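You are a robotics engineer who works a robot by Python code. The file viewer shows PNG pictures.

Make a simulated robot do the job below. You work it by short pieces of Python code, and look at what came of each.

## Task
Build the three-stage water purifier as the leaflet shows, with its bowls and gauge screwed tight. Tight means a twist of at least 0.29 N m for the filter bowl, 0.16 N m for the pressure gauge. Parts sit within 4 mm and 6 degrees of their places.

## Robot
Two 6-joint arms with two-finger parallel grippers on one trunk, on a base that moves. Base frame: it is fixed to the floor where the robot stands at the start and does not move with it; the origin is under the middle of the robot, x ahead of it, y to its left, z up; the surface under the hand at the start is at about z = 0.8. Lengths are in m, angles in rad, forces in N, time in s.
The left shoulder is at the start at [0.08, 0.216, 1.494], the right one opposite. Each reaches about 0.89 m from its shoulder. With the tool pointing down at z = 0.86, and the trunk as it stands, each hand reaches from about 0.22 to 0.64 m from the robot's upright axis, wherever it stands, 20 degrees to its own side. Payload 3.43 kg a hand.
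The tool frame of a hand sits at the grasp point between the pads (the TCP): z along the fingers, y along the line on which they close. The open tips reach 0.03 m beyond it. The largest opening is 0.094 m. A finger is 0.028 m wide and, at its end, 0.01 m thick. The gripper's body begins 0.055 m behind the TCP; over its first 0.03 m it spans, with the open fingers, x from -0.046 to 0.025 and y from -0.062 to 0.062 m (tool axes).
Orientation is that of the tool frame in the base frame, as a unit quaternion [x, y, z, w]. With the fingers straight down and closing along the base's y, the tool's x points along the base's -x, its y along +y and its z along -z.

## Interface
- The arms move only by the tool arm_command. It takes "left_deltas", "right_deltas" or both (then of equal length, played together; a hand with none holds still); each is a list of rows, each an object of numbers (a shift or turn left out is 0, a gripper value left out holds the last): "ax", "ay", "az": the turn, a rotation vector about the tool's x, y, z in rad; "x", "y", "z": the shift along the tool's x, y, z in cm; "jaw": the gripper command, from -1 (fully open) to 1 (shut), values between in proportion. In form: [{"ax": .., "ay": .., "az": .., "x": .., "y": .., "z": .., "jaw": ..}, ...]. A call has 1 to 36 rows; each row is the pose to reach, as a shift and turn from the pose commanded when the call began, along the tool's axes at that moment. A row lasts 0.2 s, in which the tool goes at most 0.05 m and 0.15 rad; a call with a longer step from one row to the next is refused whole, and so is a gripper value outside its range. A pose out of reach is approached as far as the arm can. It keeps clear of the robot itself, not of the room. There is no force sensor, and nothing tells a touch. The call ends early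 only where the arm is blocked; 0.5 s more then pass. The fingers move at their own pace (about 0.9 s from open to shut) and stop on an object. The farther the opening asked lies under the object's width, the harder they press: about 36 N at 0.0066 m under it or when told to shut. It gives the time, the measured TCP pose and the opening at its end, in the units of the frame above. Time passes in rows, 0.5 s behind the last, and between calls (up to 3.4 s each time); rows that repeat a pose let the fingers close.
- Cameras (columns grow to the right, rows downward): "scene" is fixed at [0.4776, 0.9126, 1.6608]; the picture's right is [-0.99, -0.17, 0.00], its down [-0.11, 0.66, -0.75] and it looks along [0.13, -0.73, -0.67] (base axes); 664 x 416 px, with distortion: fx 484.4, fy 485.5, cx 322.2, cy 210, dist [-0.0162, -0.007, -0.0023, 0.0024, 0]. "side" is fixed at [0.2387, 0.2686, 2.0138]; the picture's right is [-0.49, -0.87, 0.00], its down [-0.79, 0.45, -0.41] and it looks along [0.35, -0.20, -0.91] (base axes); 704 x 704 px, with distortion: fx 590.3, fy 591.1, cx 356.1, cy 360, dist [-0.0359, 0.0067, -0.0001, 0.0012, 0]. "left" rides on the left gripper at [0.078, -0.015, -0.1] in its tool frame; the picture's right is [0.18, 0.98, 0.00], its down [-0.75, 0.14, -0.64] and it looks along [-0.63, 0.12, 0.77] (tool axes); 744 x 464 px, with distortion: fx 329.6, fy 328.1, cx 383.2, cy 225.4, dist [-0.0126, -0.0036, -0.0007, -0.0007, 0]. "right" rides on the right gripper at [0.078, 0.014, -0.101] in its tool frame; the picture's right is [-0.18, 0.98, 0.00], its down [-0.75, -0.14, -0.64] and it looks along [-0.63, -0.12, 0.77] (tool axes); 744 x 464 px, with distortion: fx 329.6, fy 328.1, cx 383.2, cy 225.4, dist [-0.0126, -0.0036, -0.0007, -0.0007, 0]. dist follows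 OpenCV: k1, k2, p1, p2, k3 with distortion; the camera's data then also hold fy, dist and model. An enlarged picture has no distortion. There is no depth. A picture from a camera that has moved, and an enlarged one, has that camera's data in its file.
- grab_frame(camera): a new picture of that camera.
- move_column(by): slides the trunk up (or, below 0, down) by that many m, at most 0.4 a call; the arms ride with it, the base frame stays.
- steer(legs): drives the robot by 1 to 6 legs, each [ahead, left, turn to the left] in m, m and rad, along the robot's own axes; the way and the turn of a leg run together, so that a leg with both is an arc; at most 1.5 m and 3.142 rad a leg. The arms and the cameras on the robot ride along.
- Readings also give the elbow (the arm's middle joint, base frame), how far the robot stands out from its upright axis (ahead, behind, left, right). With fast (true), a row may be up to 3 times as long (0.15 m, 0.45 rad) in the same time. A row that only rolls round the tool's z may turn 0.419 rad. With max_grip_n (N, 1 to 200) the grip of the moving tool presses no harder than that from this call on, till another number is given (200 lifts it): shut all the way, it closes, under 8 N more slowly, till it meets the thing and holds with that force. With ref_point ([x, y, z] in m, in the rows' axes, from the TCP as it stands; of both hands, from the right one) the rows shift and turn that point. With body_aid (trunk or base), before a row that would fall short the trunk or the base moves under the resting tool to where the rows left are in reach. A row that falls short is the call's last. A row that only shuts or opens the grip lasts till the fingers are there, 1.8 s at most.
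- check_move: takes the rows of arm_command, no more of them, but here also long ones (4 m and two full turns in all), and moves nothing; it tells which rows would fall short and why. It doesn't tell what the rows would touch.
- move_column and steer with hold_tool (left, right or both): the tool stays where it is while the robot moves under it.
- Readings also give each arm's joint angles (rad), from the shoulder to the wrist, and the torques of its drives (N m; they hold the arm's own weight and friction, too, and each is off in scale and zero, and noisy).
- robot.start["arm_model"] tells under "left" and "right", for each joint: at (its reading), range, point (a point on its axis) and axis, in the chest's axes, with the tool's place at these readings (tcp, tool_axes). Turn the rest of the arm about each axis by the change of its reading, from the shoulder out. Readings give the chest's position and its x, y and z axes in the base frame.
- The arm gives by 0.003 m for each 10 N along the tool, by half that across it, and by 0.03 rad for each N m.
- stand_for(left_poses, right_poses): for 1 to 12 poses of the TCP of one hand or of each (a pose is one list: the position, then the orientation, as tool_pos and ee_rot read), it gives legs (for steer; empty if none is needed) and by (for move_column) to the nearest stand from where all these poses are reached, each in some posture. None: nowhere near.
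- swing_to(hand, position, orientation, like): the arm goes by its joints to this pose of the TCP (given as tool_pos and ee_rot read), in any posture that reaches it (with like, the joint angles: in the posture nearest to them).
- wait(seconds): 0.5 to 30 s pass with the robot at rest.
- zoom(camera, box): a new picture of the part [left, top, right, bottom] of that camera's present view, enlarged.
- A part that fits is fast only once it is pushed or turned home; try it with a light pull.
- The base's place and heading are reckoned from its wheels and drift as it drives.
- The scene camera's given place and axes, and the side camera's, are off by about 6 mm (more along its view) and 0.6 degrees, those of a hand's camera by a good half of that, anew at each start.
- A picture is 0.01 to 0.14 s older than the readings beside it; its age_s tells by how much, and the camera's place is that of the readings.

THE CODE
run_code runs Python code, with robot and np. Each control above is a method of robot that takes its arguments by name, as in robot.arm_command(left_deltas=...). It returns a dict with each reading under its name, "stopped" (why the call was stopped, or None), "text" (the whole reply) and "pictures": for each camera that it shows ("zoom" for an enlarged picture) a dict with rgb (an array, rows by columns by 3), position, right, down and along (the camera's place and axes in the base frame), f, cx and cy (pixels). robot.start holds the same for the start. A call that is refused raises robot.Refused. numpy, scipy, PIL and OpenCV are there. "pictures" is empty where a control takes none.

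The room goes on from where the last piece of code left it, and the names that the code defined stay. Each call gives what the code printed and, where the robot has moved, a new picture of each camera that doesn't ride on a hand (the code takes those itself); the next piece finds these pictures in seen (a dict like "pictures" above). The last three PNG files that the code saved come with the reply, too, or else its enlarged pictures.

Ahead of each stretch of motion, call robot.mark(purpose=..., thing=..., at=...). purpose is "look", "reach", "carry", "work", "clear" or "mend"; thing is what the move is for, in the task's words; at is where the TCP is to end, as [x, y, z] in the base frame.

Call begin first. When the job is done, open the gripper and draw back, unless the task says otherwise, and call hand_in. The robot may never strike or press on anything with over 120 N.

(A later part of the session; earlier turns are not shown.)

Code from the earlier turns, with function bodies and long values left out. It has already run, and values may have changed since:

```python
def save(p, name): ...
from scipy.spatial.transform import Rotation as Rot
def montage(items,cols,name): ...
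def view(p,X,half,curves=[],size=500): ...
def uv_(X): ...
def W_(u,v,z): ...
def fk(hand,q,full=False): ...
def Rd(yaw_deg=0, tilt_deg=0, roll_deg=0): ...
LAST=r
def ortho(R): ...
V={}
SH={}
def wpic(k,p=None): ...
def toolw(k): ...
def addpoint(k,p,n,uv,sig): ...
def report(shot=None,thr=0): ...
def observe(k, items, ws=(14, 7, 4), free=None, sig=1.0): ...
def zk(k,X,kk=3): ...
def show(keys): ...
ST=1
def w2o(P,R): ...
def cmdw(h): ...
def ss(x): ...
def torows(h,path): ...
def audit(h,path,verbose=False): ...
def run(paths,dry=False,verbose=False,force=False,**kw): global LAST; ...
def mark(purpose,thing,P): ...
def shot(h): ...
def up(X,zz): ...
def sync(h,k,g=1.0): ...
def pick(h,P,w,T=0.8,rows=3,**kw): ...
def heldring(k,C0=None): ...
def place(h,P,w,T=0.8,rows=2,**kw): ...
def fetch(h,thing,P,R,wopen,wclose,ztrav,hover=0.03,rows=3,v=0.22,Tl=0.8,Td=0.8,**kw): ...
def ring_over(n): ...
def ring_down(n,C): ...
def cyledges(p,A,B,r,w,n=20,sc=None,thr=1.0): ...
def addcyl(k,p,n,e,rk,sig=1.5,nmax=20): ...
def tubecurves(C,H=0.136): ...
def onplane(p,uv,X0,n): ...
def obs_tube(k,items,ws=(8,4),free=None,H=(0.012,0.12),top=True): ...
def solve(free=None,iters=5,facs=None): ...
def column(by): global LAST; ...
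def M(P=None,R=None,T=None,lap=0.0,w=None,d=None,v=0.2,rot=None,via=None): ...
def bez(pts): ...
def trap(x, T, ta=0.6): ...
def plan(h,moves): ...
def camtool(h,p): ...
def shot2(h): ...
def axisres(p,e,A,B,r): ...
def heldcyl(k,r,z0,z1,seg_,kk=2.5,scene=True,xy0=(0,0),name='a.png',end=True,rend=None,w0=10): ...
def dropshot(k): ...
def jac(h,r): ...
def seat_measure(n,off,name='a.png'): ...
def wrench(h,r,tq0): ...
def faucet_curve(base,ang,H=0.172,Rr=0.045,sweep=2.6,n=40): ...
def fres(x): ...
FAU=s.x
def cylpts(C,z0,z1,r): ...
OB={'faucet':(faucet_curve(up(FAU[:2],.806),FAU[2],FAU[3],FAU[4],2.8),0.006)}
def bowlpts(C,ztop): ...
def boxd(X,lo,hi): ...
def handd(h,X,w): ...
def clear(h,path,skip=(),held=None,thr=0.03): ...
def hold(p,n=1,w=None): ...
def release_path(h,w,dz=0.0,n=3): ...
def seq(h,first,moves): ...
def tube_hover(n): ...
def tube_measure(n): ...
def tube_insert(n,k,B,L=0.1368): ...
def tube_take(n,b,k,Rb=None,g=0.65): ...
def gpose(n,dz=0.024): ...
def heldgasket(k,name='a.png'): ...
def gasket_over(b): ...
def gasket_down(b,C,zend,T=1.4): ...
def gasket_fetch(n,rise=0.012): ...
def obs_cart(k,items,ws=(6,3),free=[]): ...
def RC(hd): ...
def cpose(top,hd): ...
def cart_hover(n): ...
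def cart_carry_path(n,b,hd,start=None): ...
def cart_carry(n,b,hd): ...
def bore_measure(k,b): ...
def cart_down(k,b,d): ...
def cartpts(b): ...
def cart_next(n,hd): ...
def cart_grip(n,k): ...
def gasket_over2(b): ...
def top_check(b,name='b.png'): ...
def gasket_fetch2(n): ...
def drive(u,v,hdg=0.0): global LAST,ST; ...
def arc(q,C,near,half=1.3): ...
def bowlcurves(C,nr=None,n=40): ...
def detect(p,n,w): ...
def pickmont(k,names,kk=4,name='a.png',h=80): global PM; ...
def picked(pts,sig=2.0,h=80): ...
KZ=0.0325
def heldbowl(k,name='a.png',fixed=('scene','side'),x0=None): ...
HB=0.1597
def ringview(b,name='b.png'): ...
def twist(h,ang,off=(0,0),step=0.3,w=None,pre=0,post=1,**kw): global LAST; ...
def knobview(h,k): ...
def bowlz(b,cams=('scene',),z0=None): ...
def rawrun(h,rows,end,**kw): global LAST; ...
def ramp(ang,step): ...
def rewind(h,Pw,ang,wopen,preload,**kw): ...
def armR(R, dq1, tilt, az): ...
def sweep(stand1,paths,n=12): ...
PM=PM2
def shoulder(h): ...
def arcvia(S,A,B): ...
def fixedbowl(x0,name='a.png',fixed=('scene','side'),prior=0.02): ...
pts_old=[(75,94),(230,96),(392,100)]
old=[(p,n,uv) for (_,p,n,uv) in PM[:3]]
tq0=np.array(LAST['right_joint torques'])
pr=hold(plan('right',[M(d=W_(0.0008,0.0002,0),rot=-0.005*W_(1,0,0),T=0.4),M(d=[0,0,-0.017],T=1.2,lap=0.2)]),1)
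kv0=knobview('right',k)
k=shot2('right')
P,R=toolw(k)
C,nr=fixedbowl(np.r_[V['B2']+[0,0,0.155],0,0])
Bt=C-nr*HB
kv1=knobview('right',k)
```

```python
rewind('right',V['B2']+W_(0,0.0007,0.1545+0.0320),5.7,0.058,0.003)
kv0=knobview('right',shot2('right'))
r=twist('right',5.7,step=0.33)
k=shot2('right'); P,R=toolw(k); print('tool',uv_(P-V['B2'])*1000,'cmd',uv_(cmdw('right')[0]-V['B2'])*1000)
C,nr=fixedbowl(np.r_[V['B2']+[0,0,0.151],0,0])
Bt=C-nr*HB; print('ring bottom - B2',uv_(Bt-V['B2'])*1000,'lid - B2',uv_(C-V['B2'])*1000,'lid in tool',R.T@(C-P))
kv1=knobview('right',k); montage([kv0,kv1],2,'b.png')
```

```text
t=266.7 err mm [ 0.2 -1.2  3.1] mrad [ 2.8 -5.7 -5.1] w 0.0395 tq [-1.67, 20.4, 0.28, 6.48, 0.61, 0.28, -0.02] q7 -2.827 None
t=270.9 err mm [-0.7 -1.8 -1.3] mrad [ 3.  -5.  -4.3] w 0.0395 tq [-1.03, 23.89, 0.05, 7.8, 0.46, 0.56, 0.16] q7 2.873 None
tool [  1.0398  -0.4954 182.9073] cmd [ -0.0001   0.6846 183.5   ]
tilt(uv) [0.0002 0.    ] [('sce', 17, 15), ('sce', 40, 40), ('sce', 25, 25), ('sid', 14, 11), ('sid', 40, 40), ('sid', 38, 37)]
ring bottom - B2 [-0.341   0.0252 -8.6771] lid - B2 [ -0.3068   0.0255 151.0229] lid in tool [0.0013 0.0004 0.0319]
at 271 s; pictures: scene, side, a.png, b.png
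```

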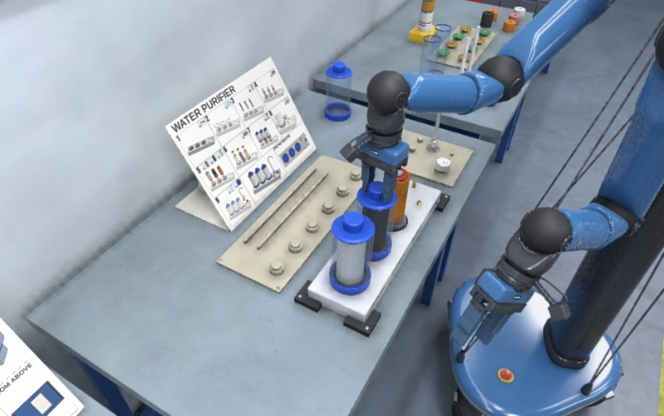

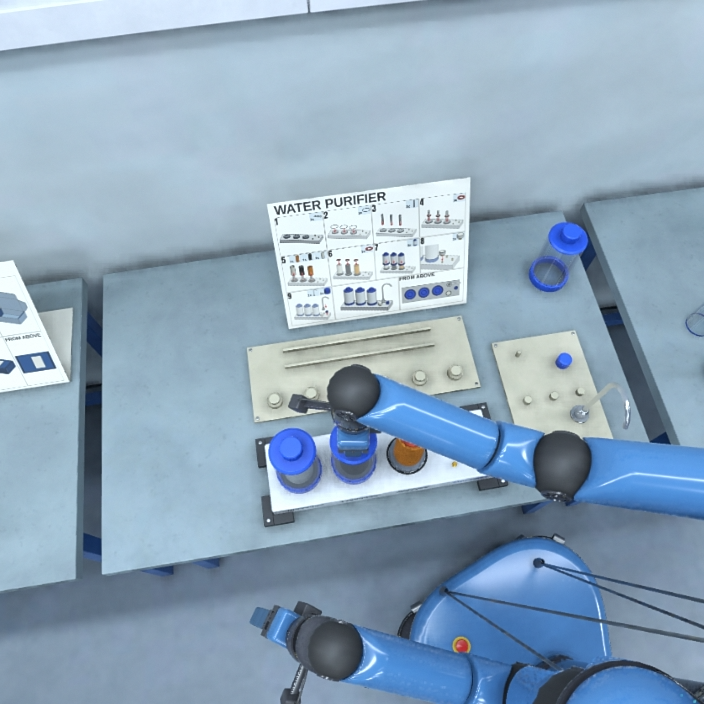

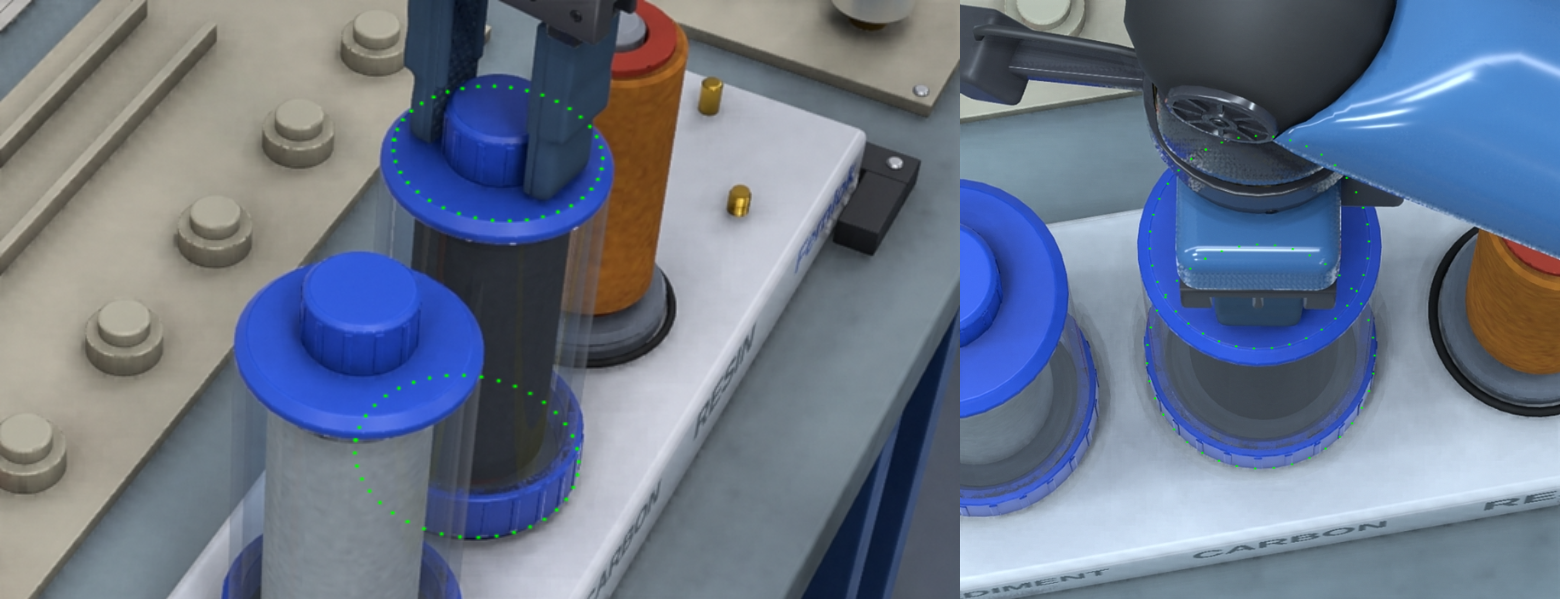

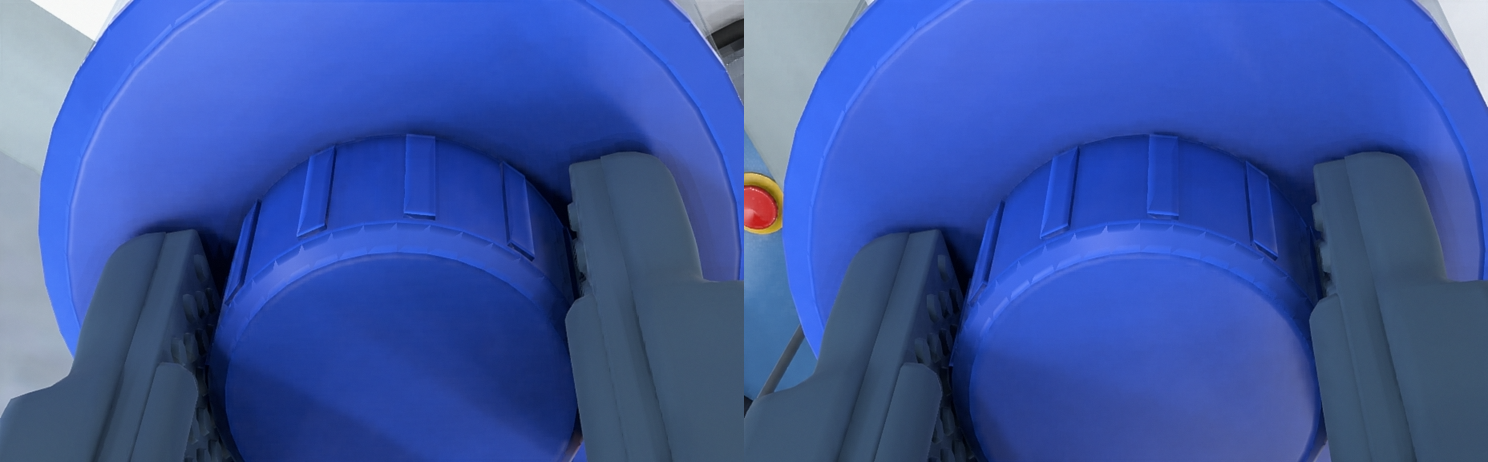

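```python
rewind('right',V['B2']+W_(-0.0002,0.0005,0.151+0.0320),5.7,0.058,0.0012,max_grip_n=25)
kv0=knobview('right',shot2('right'))
r=twist('right',1.65,step=0.22)
k=shot2('right'); P,R=toolw(k); print('tool',uv_(P-V['B2'])*1000,'cmd',uv_(cmdw('right')[0]-V['B2'])*1000)
C,nr=fixedbowl(np.r_[V['B2']+[0,0,0.150],0,0])
Bt=C-nr*HB; print('ring bottom - B2',uv_(Bt-V['B2'])*1000,'lid - B2',uv_(C-V['B2'])*1000,'lid in tool',R.T@(C-P))
kv1=knobview('right',k); montage([kv0,kv1],2,'b.png')
```

```text
t=277.0 err mm [ 1.5 -1.7  2.5] mrad [ 8.5 -5.1 -3.6] w 0.0388 tq [-0.17, 21.66, 0.05, 6.97, 0.07, 1.11, -0.05] q7 -2.829 None
t=279.2 err mm [-0.7 -2.3  1.2] mrad [ 2.9 -1.7 12.9] w 0.0396 tq [-0.13, 19.59, 0.18, 6.78, -0.3, 0.16, 0.53] q7 -1.194 None
tool [ -0.4499  -3.1216 182.5384] cmd [ -0.2001   0.4938 181.8   ]
tilt(uv) [0.0001 0.0001] [('sce', 16, 14), ('sce', 40, 40), ('sce', 25, 25), ('sid', 2, 0), ('sid', 40, 40), ('sid', 38, 38)]
ring bottom - B2 [-0.3054 -0.1262 -9.4184] lid - B2 [ -0.2883  -0.1178 150.2816] lid in tool [ 0.0023 -0.0021  0.0322]
at 279 s; pictures: scene, side, a.png, b.png
```

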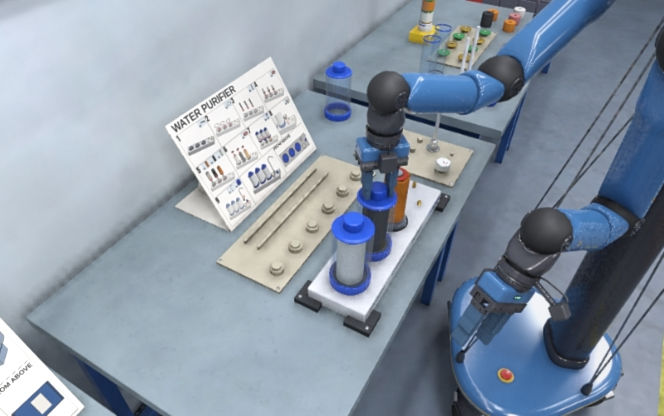

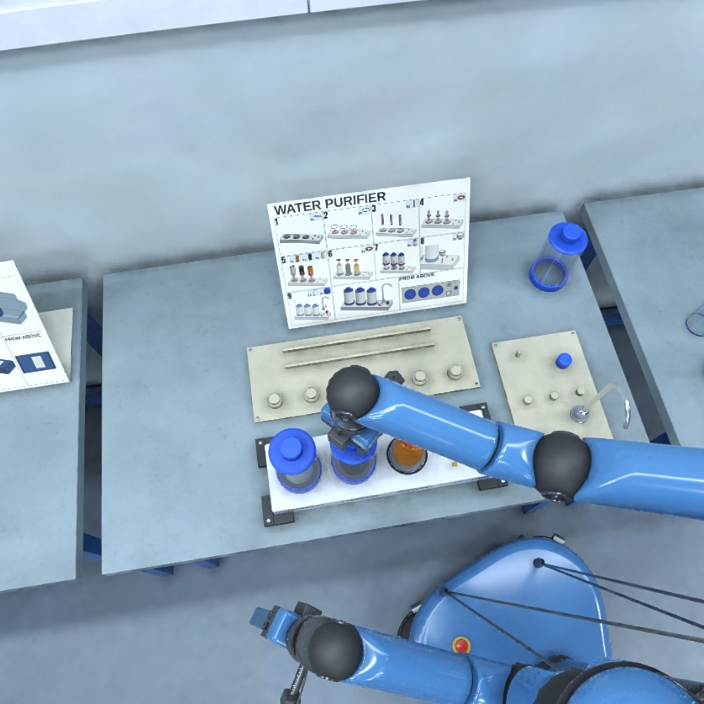

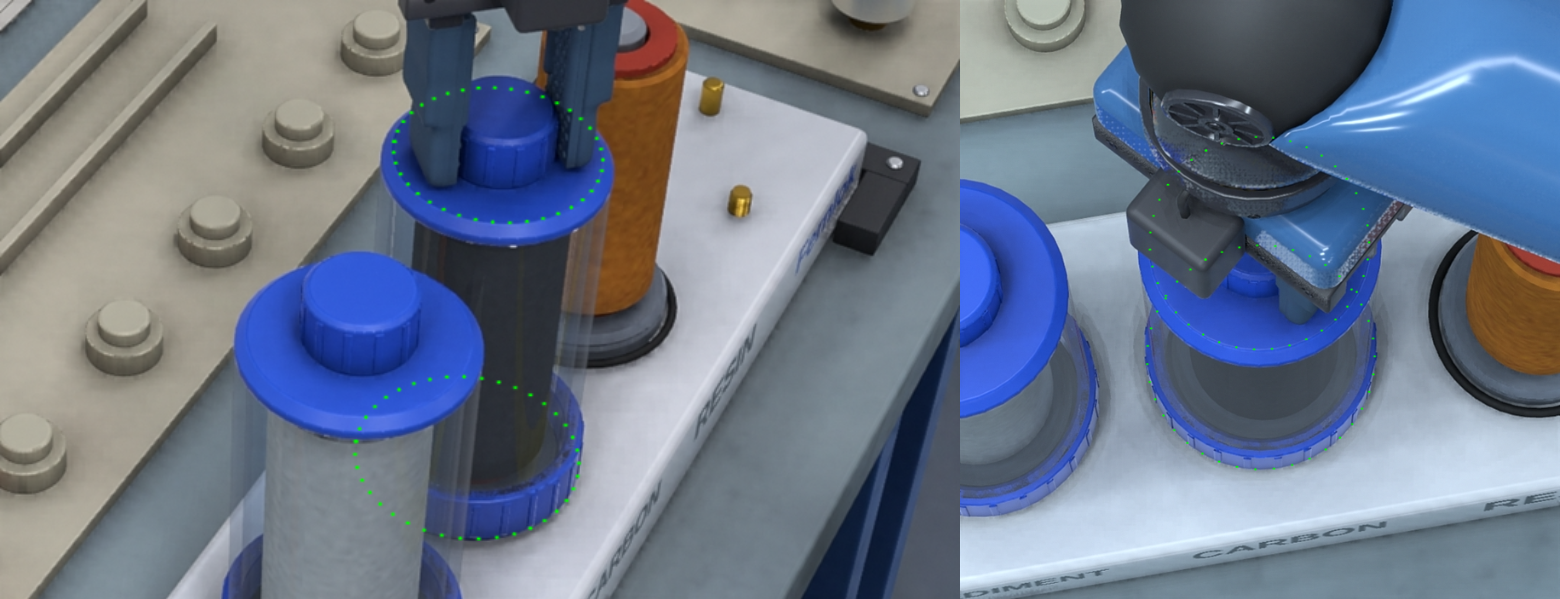

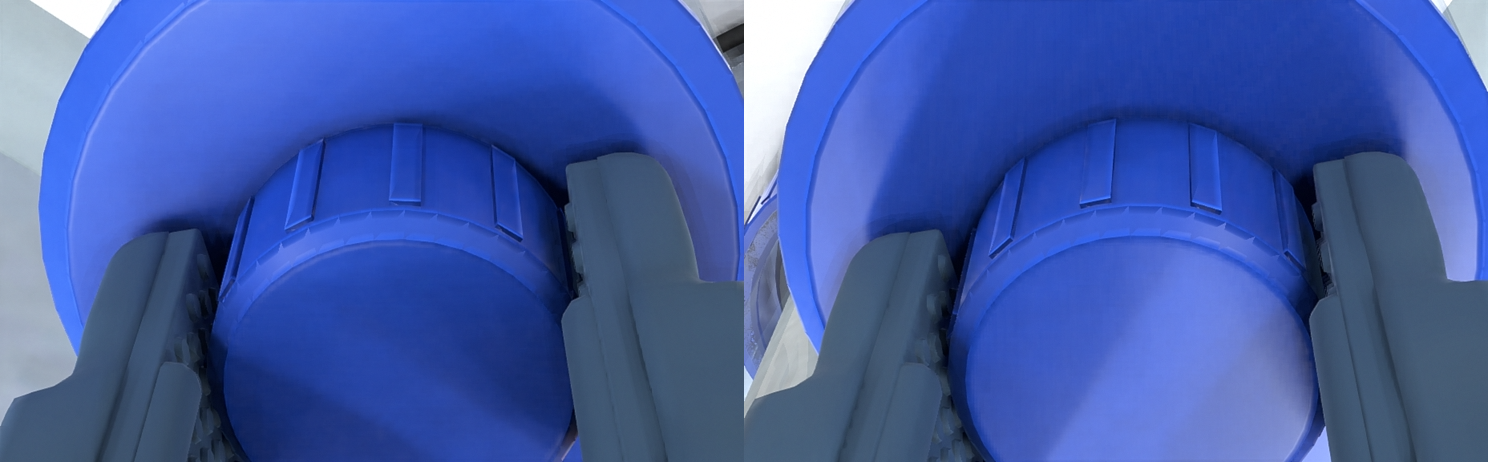

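```python
C1,nr1=fixedbowl(np.r_[V['B1']+[0,0,0.150],0,0]); print('B1 ring',uv_(C1-nr1*HB-V['B1'])*1000)
OB['M2']=bowlpts(V['B2'],V['B2'][2]+0.150+0.02)
S=shoulder('right'); P,R=cmdw('right')
H=V['WR2']+[0,0,KZ+0.07]
A=P+[0,0,0.0415]
pr=seq('right',release_path('right',0.06,0.0015,3),[M(d=[0,0,.04],T=0.6),M(H,Rd(166),via=arcvia(S,A,H),v=0.22,lap=0.2)])
pr=hold(pr,1)
run({'right':pr},dry=True); clear('right',pr,thr=0.07)
```

```text
tilt(uv) [-0.0002  0.0006] [('sce', 32, 30), ('sce', 40, 40), ('sce', 40, 40), ('sid', 40, 40), ('sid', 40, 40), ('sid', 37, 37)]
B1 ring [-0.1546 -0.3564 -9.4131]
right: 25 rows, step 0.043 m 0.038 rad, margin 0.04 j6 row 6, ikerr 0.0000, qend [ 0.32  1.12  0.    0.64 -0.   -1.77 -2.86]
CHECK every row is in reach
clear right M2/tip 3mm@1; M2/finger 10mm@1; M1/tip 31mm@1; M1/finger 35mm@1; M2/mount 51mm@1; M3/tip 53mm@1; bR2/tip 53mm@23; M3/finger 61mm@1; M2/body 67mm@1
at 279 s; pictures: scene, side, a.png
```

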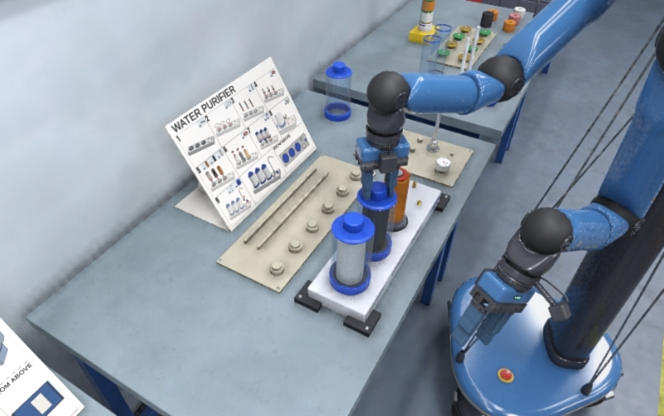

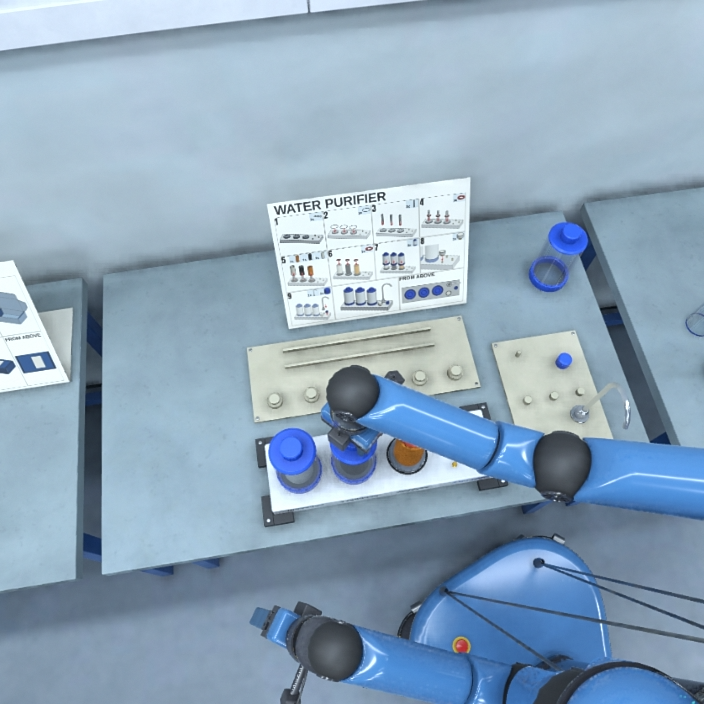

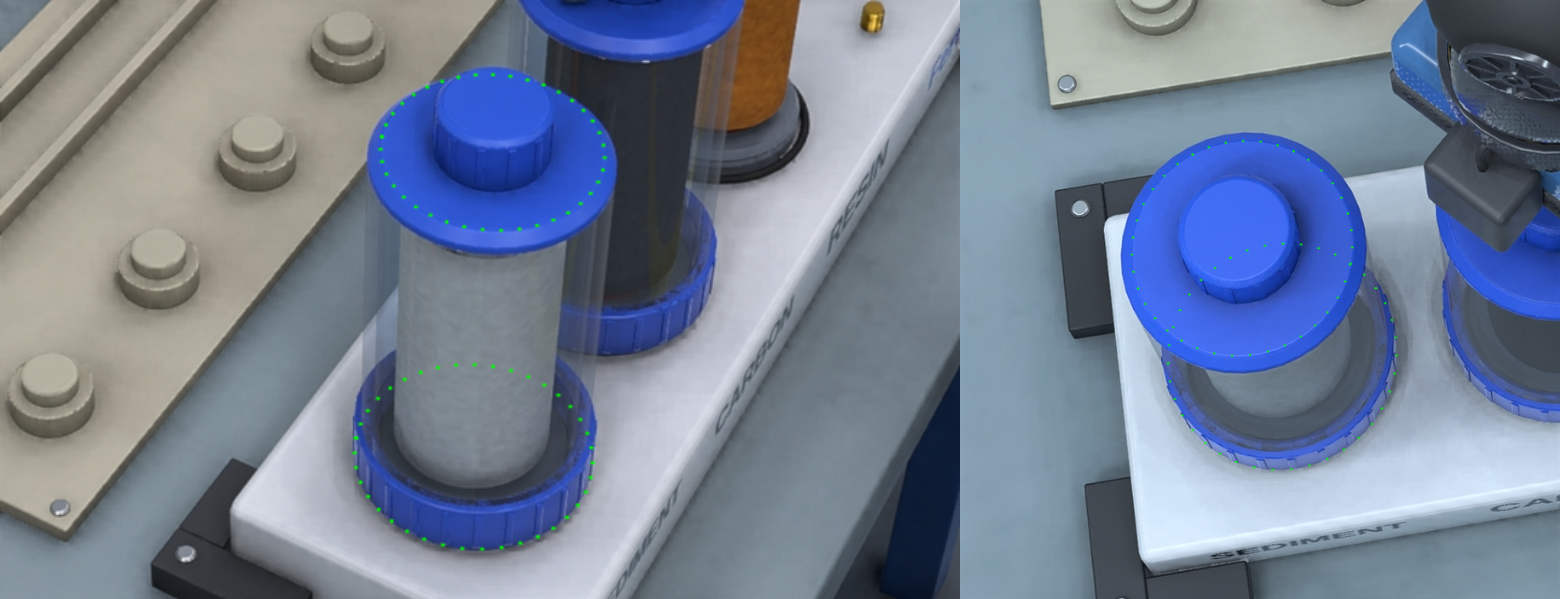

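```python
out=(P-S)*[1,1,0]; out/=np.linalg.norm(out)
A=P+[0,0,0.0375]+out*0.003
pr=seq('right',release_path('right',0.06,0.0015,3),[M(d=np.array([0,0,.036])+out*0.003,T=0.6),M(H,Rd(166),via=arcvia(S,A,H),v=0.22,lap=0.2)])
pr=hold(pr,1); clear('right',pr,thr=0.03)
mark('reach','filter bowl',V['WR2']+[0,0,KZ])
run({'right':pr})
k=shot2('right'); observe(k,[('WR2',zk(k,V['WR2']-[0,0,.03],2))],ws=(10,5,3),free=[k]); report(k); show([k])
P,R=toolw(k); print('tool-WR2',uv_(P-V['WR2'])*1000,'cmd',uv_(cmdw('right')[0]-V['WR2'])*1000,'rot',Rot.from_matrix(R@Rd(166).T).as_rotvec())
save(SH[k]['pic'],'a.png')
```

```text
clear right M2/tip 3mm@1; M2/finger 10mm@1
right: 25 rows, step 0.043 m 0.038 rad, margin 0.06 j6 row 6, ikerr 0.0000, qend [ 0.32  1.12  0.    0.64 -0.   -1.77 -2.86]
t=284.5 right err mm(uvz) [-1.9 -5.5 -1.1] mrad [ 3.7  0.5 -4.2] w 0.0603 tq [-0.46, 22.71, 0.14, 7.6, -0.14, -0.07, 0.07] chest z 1.3644
sh75/WR2:0.1 sh75/WR2:0.2 sh75/WR2:1.0
sh75 [ 0.0003  0.0004 -0.0006 -0.001  -0.0004 -0.    ] None
tool-WR2 [ -1.0956  -4.7429 100.7491] cmd [  0.   -0.  102.5] rot [ 0.0033  0.0013 -0.0021]
at 284 s; pictures: scene, side, a.png
```

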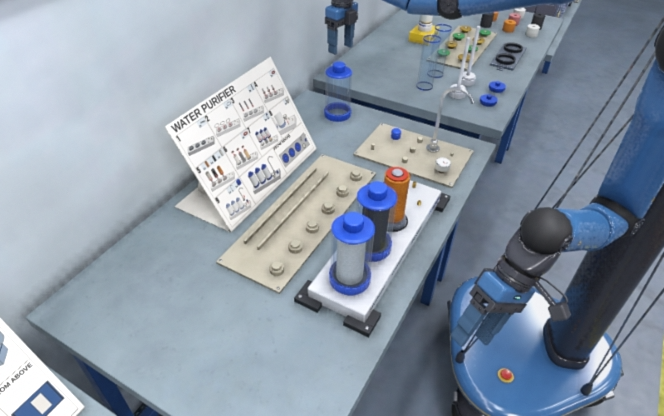

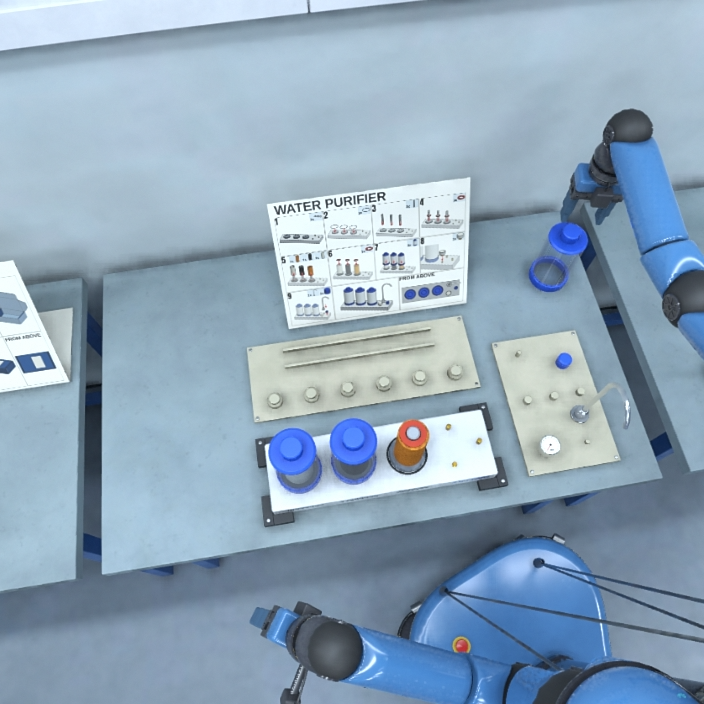

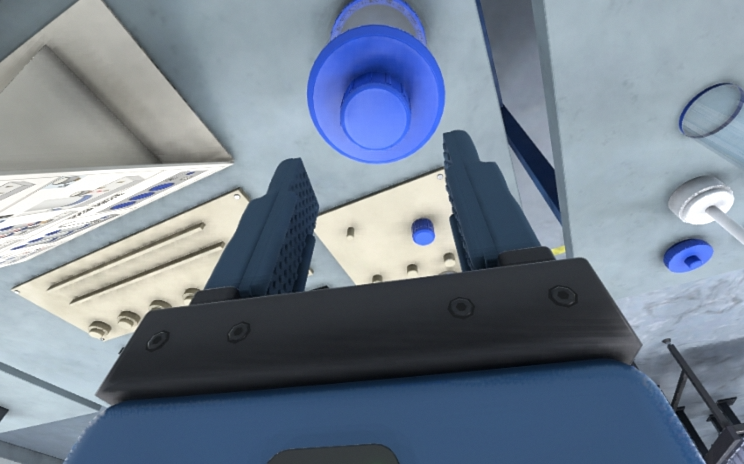

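```python
print(LAST['right_joint angles'],LAST['right_joint torques'])
Rc=ortho(np.array(LAST['chest axes']).T); Pc=np.array(LAST['chest position']); J=fk('right',np.array(LAST['right_joint angles']),True)[2]@Rc.T+Pc
print(np.linalg.norm(J[5]-J[1]),np.linalg.norm(J[5]-J[0]),uv_(J[0]),uv_(J[1]),uv_(J[5]),LAST['chest axes'])
for dz,dv in((0,0),(0,0.005),(0,0.01),(0,0.02),(0.03,0.005)):
    P,R=cmdw('right'); print(dz,dv,robot.check_move(right_deltas=torows('right',[(P+W_(0,dv,dz),R,0.06)]))['text'][:200])
```

```text
[0.323, 1.093, 0.0, 0.705, 0.003, -1.799, -2.857] [-0.46, 22.71, 0.14, 7.6, -0.14, -0.07, 0.07]
0.6639276423239049 0.6864379934511827 [0.2734 0.1529 1.4665] [0.2735 0.1529 1.3646] [0.2447 0.8089 1.2663] [[0.9998, 0.0196, -0.0003], [-0.0196, 0.9998, -0.0002], [0.0003, 0.0002, 1.0]]
0 0 every row is in reach
0 0.005 every row is in reach
0 0.01 every row is in reach
0 0.02 every row is in reach
0.03 0.005 every row is in reach
at 284 s; pictures: scene, side
```

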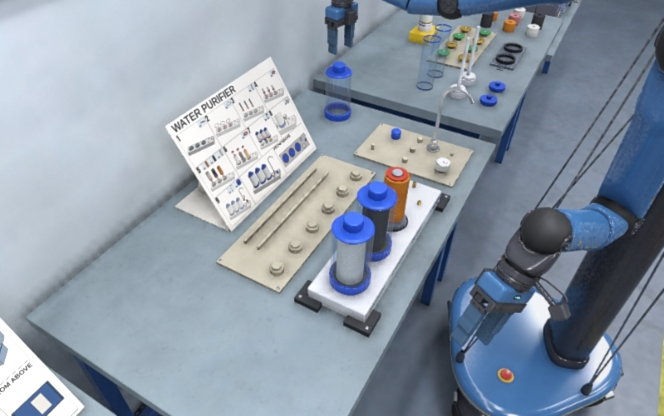

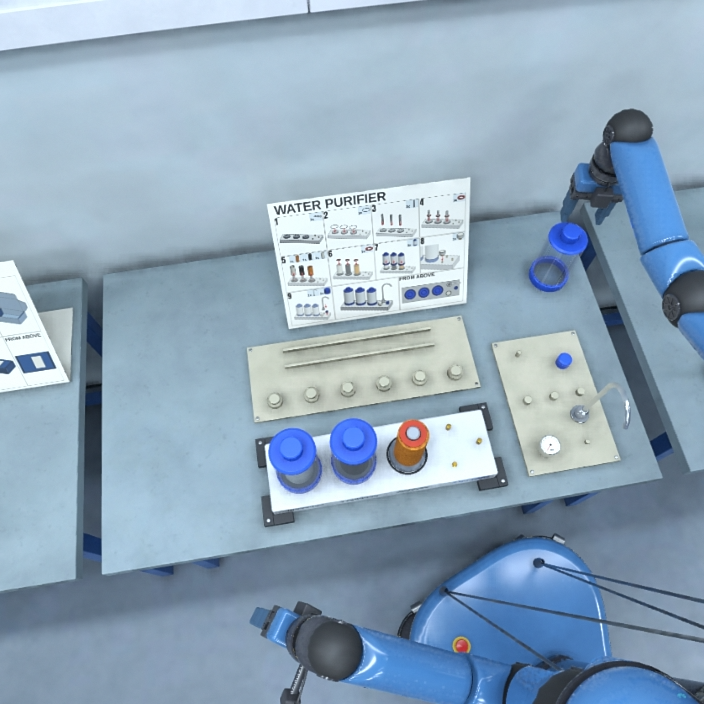

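```python
column(-0.067)
k=shot2('right'); observe(k,[('WR2',zk(k,V['WR2'],1.6))],ws=(10,5,3),free=[k]); report(k); show([k])
P,R=toolw(k); print('tool-WR2',uv_(P-V['WR2'])*1000,'cmd',uv_(cmdw('right')[0]-V['WR2'])*1000,'rot',Rot.from_matrix(R@Rd(166).T).as_rotvec(),'lid in tool',R.T@(V['WR2']-P))
save(SH[k]['pic'],'a.png')
```

```text
left err mm [-2.5  1.4 -2.5]
right err mm [-1.7 -4.4 -1.8]
t 285.8 chest [-0.0335, -0.0957, 1.2962] [-0.628, 0.212] None
sh76/WR2:0.2 sh76/WR2:0.3 sh76/WR2:0.8
sh76 [ 0.0006  0.0011 -0.0005 -0.0006  0.0004 -0.    ] None
tool-WR2 [-1.3636 -4.0208 34.3222] cmd [-0.004  -0.0021 35.5   ] rot [ 0.0032  0.0009 -0.0022] lid in tool [0.0043 0.0004 0.0343]
at 286 s; pictures: scene, side, a.png
```

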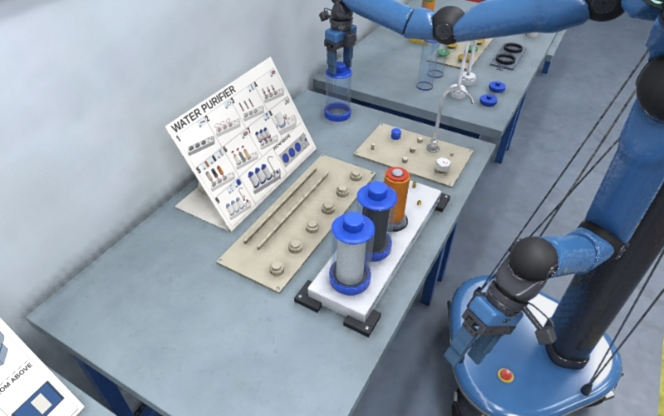

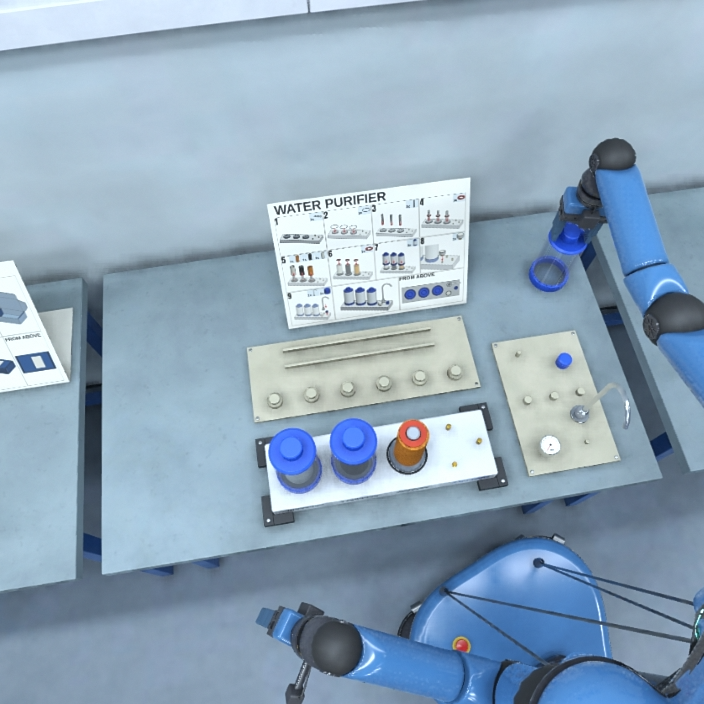

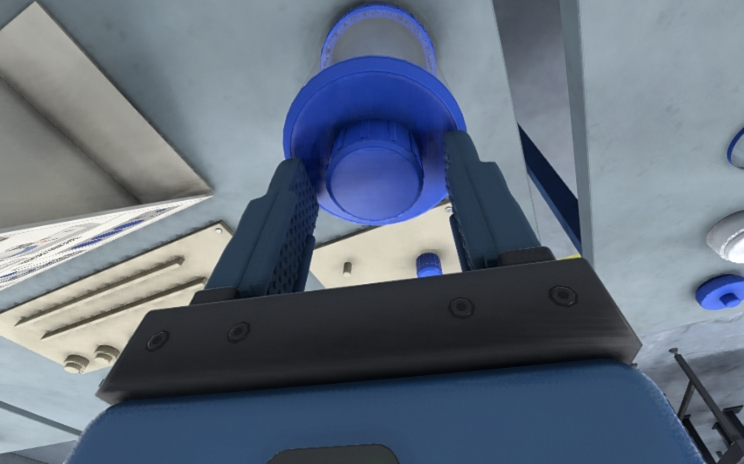

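```python
P,R=cmdw('right'); G2=P+W_(0.0012,0.0038,-0.002)
first=[(P*0.4+G2*0.6,R,0.06),(G2,R,0.06)]+[(G2,R,0.0)]*2
run({'right':first},max_grip_n=16)
k=shot2('right'); observe(k,[('WR2',zk(k,V['WR2'],1.6))],ws=(10,5,3),free=[k]); report(k); show([k])
P,R=toolw(k); print('tool-WR2',uv_(P-V['WR2'])*1000,'cmd',uv_(cmdw('right')[0]-V['WR2'])*1000,'lid in tool',R.T@(V['WR2']-P))
save(SH[k]['pic'],'a.png')
```

```text
right: 4 rows, step 0.003 m 0.000 rad, margin 0.14 j7 row 2, ikerr 0.0000, qend [ 0.33  1.15  0.    0.59 -0.   -1.74 -2.86]
t=288.5 right err mm(uvz) [-1.1 -4.5 -2.3] mrad [ 5.2 -4.8 -3.5] w 0.0399 tq [-0.14, 22.89, 0.09, 6.95, -0.2, 0.02, 0.07] chest z 1.2961
sh77/WR2:0.2 sh77/WR2:0.4 sh77/WR2:0.8
sh77 [ 0.0005  0.0004 -0.0011 -0.0054  0.0011  0.    ] None
tool-WR2 [-0.1104 -0.7629 30.3883] cmd [ 1.196   3.7979 33.5   ] lid in tool [0.0008 0.     0.0304]
at 288 s; pictures: scene, side, a.png
```

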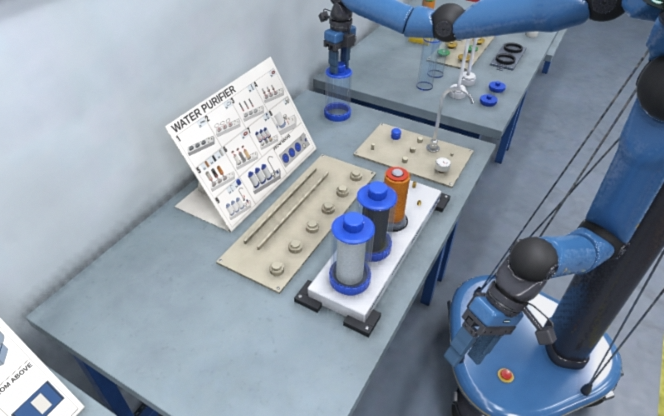

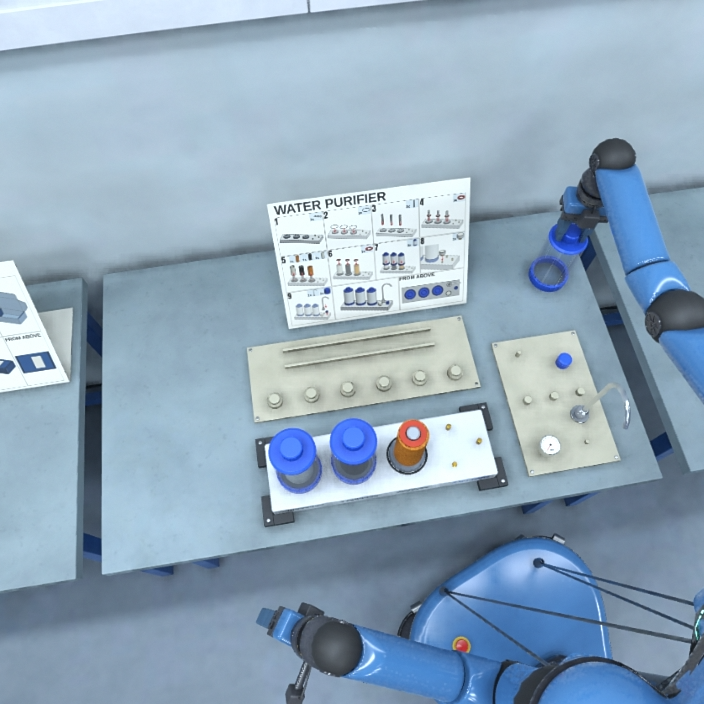

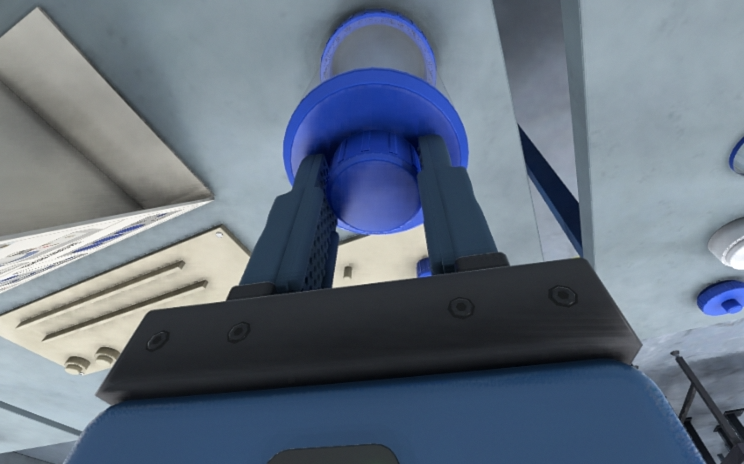

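```python
dropshot(k)
mark('carry','filter bowl',up(V['B3'],1.04))
column(0.208)
OB.pop('bR2')
k=shot2('right'); C,nr=heldbowl(k,fixed=('side',))
pickmont(k,['t2a','t1c','peg1'],4,'b.png')
P,R=toolw(k); print('tool',uv_(P),'cmd',uv_(cmdw('right')[0]))
```

```text
left err mm [-2.5  0.8 -3.7]
right err mm [-0.6 -4.9 -4.1]
t 291.6 chest [-0.0324, -0.0954, 1.5038] [-0.836, 0.004] None
lid in tool [0.0001 0.0003 0.0328] tilt(uv) [0.0076 0.0013] [('sh7', 11, 0), ('sh7', 33, 24), ('sh7', 15, 12), ('sid', 15, 13), ('sid', 40, 40), ('sid', 40, 40)]
tool [0.2527 0.8047 1.1981] cmd [0.2527 0.8088 1.2009]
at 292 s; pictures: scene, side, a.png, b.png
```

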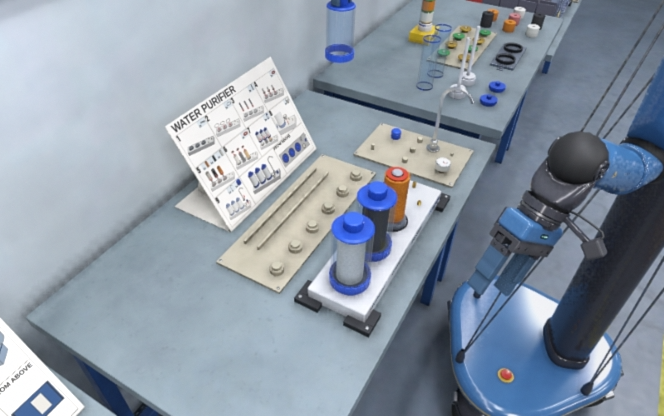

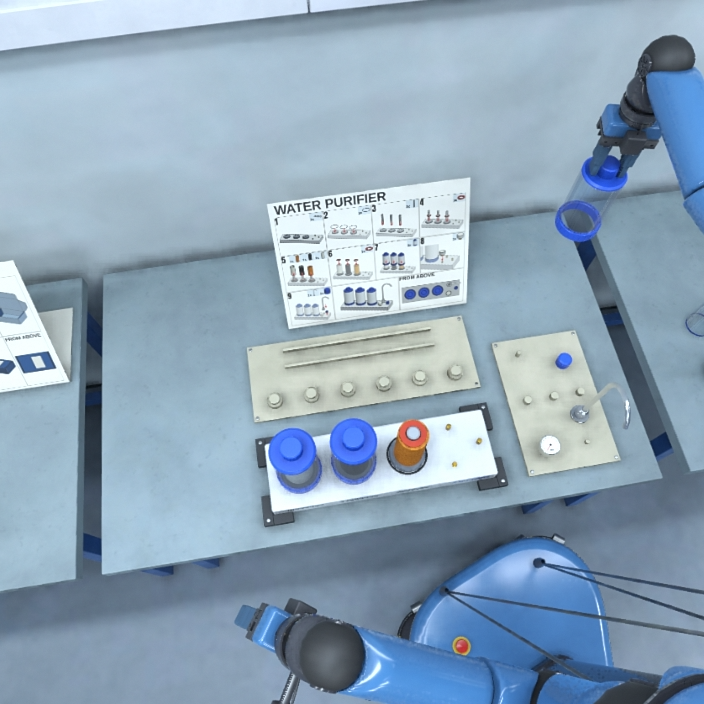

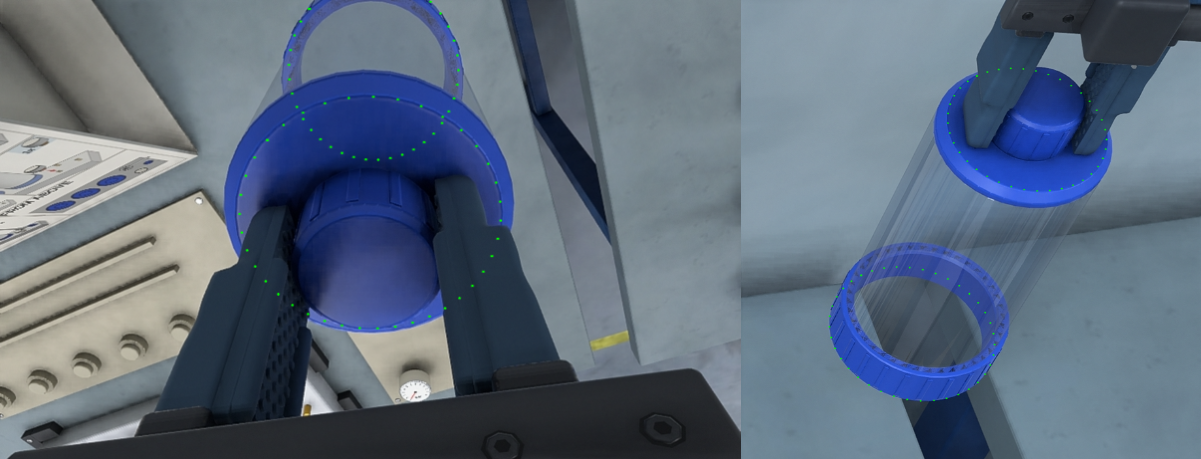

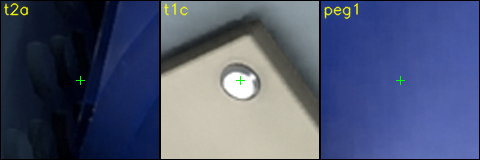

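```python
p=robot.zoom(camera='side',box=[280,245,480,335])['pictures']['zoom']; save(p,'a.png')
qs=wpic('scene',zk('scene',V['gauge'],6)); qd=wpic('side',zk('side',V['gauge'],6))
v1=view(qs,V['gauge']-[0,0,.01],.04,[],520)['im']; v2=view(qd,V['gauge']-[0,0,.01],.04,[],520)['im']
qs2=wpic('scene',zk('scene',V['cap'],6)); qd2=wpic('side',zk('side',V['cap'],6))
v3=view(qs2,V['cap']-[0,0,.01],.04,[],520)['im']; v4=view(qd2,V['cap']-[0,0,.01],.04,[],520)['im']
F=W_(0.210,0.453,0.83)
qs3=wpic('scene',zk('scene',F,6)); qd3=wpic('side',zk('side',F,6))
v5=view(qs3,F,.04,[],520)['im']; v6=view(qd3,F,.04,[],520)['im']
montage([v1,v3,v5,v2,v4,v6],3,'b.png')
print(FAU)
```

```text
[ 0.3544 -0.3514 -1.6152  0.171   0.0438]
at 292 s; pictures: a.png, b.png
```

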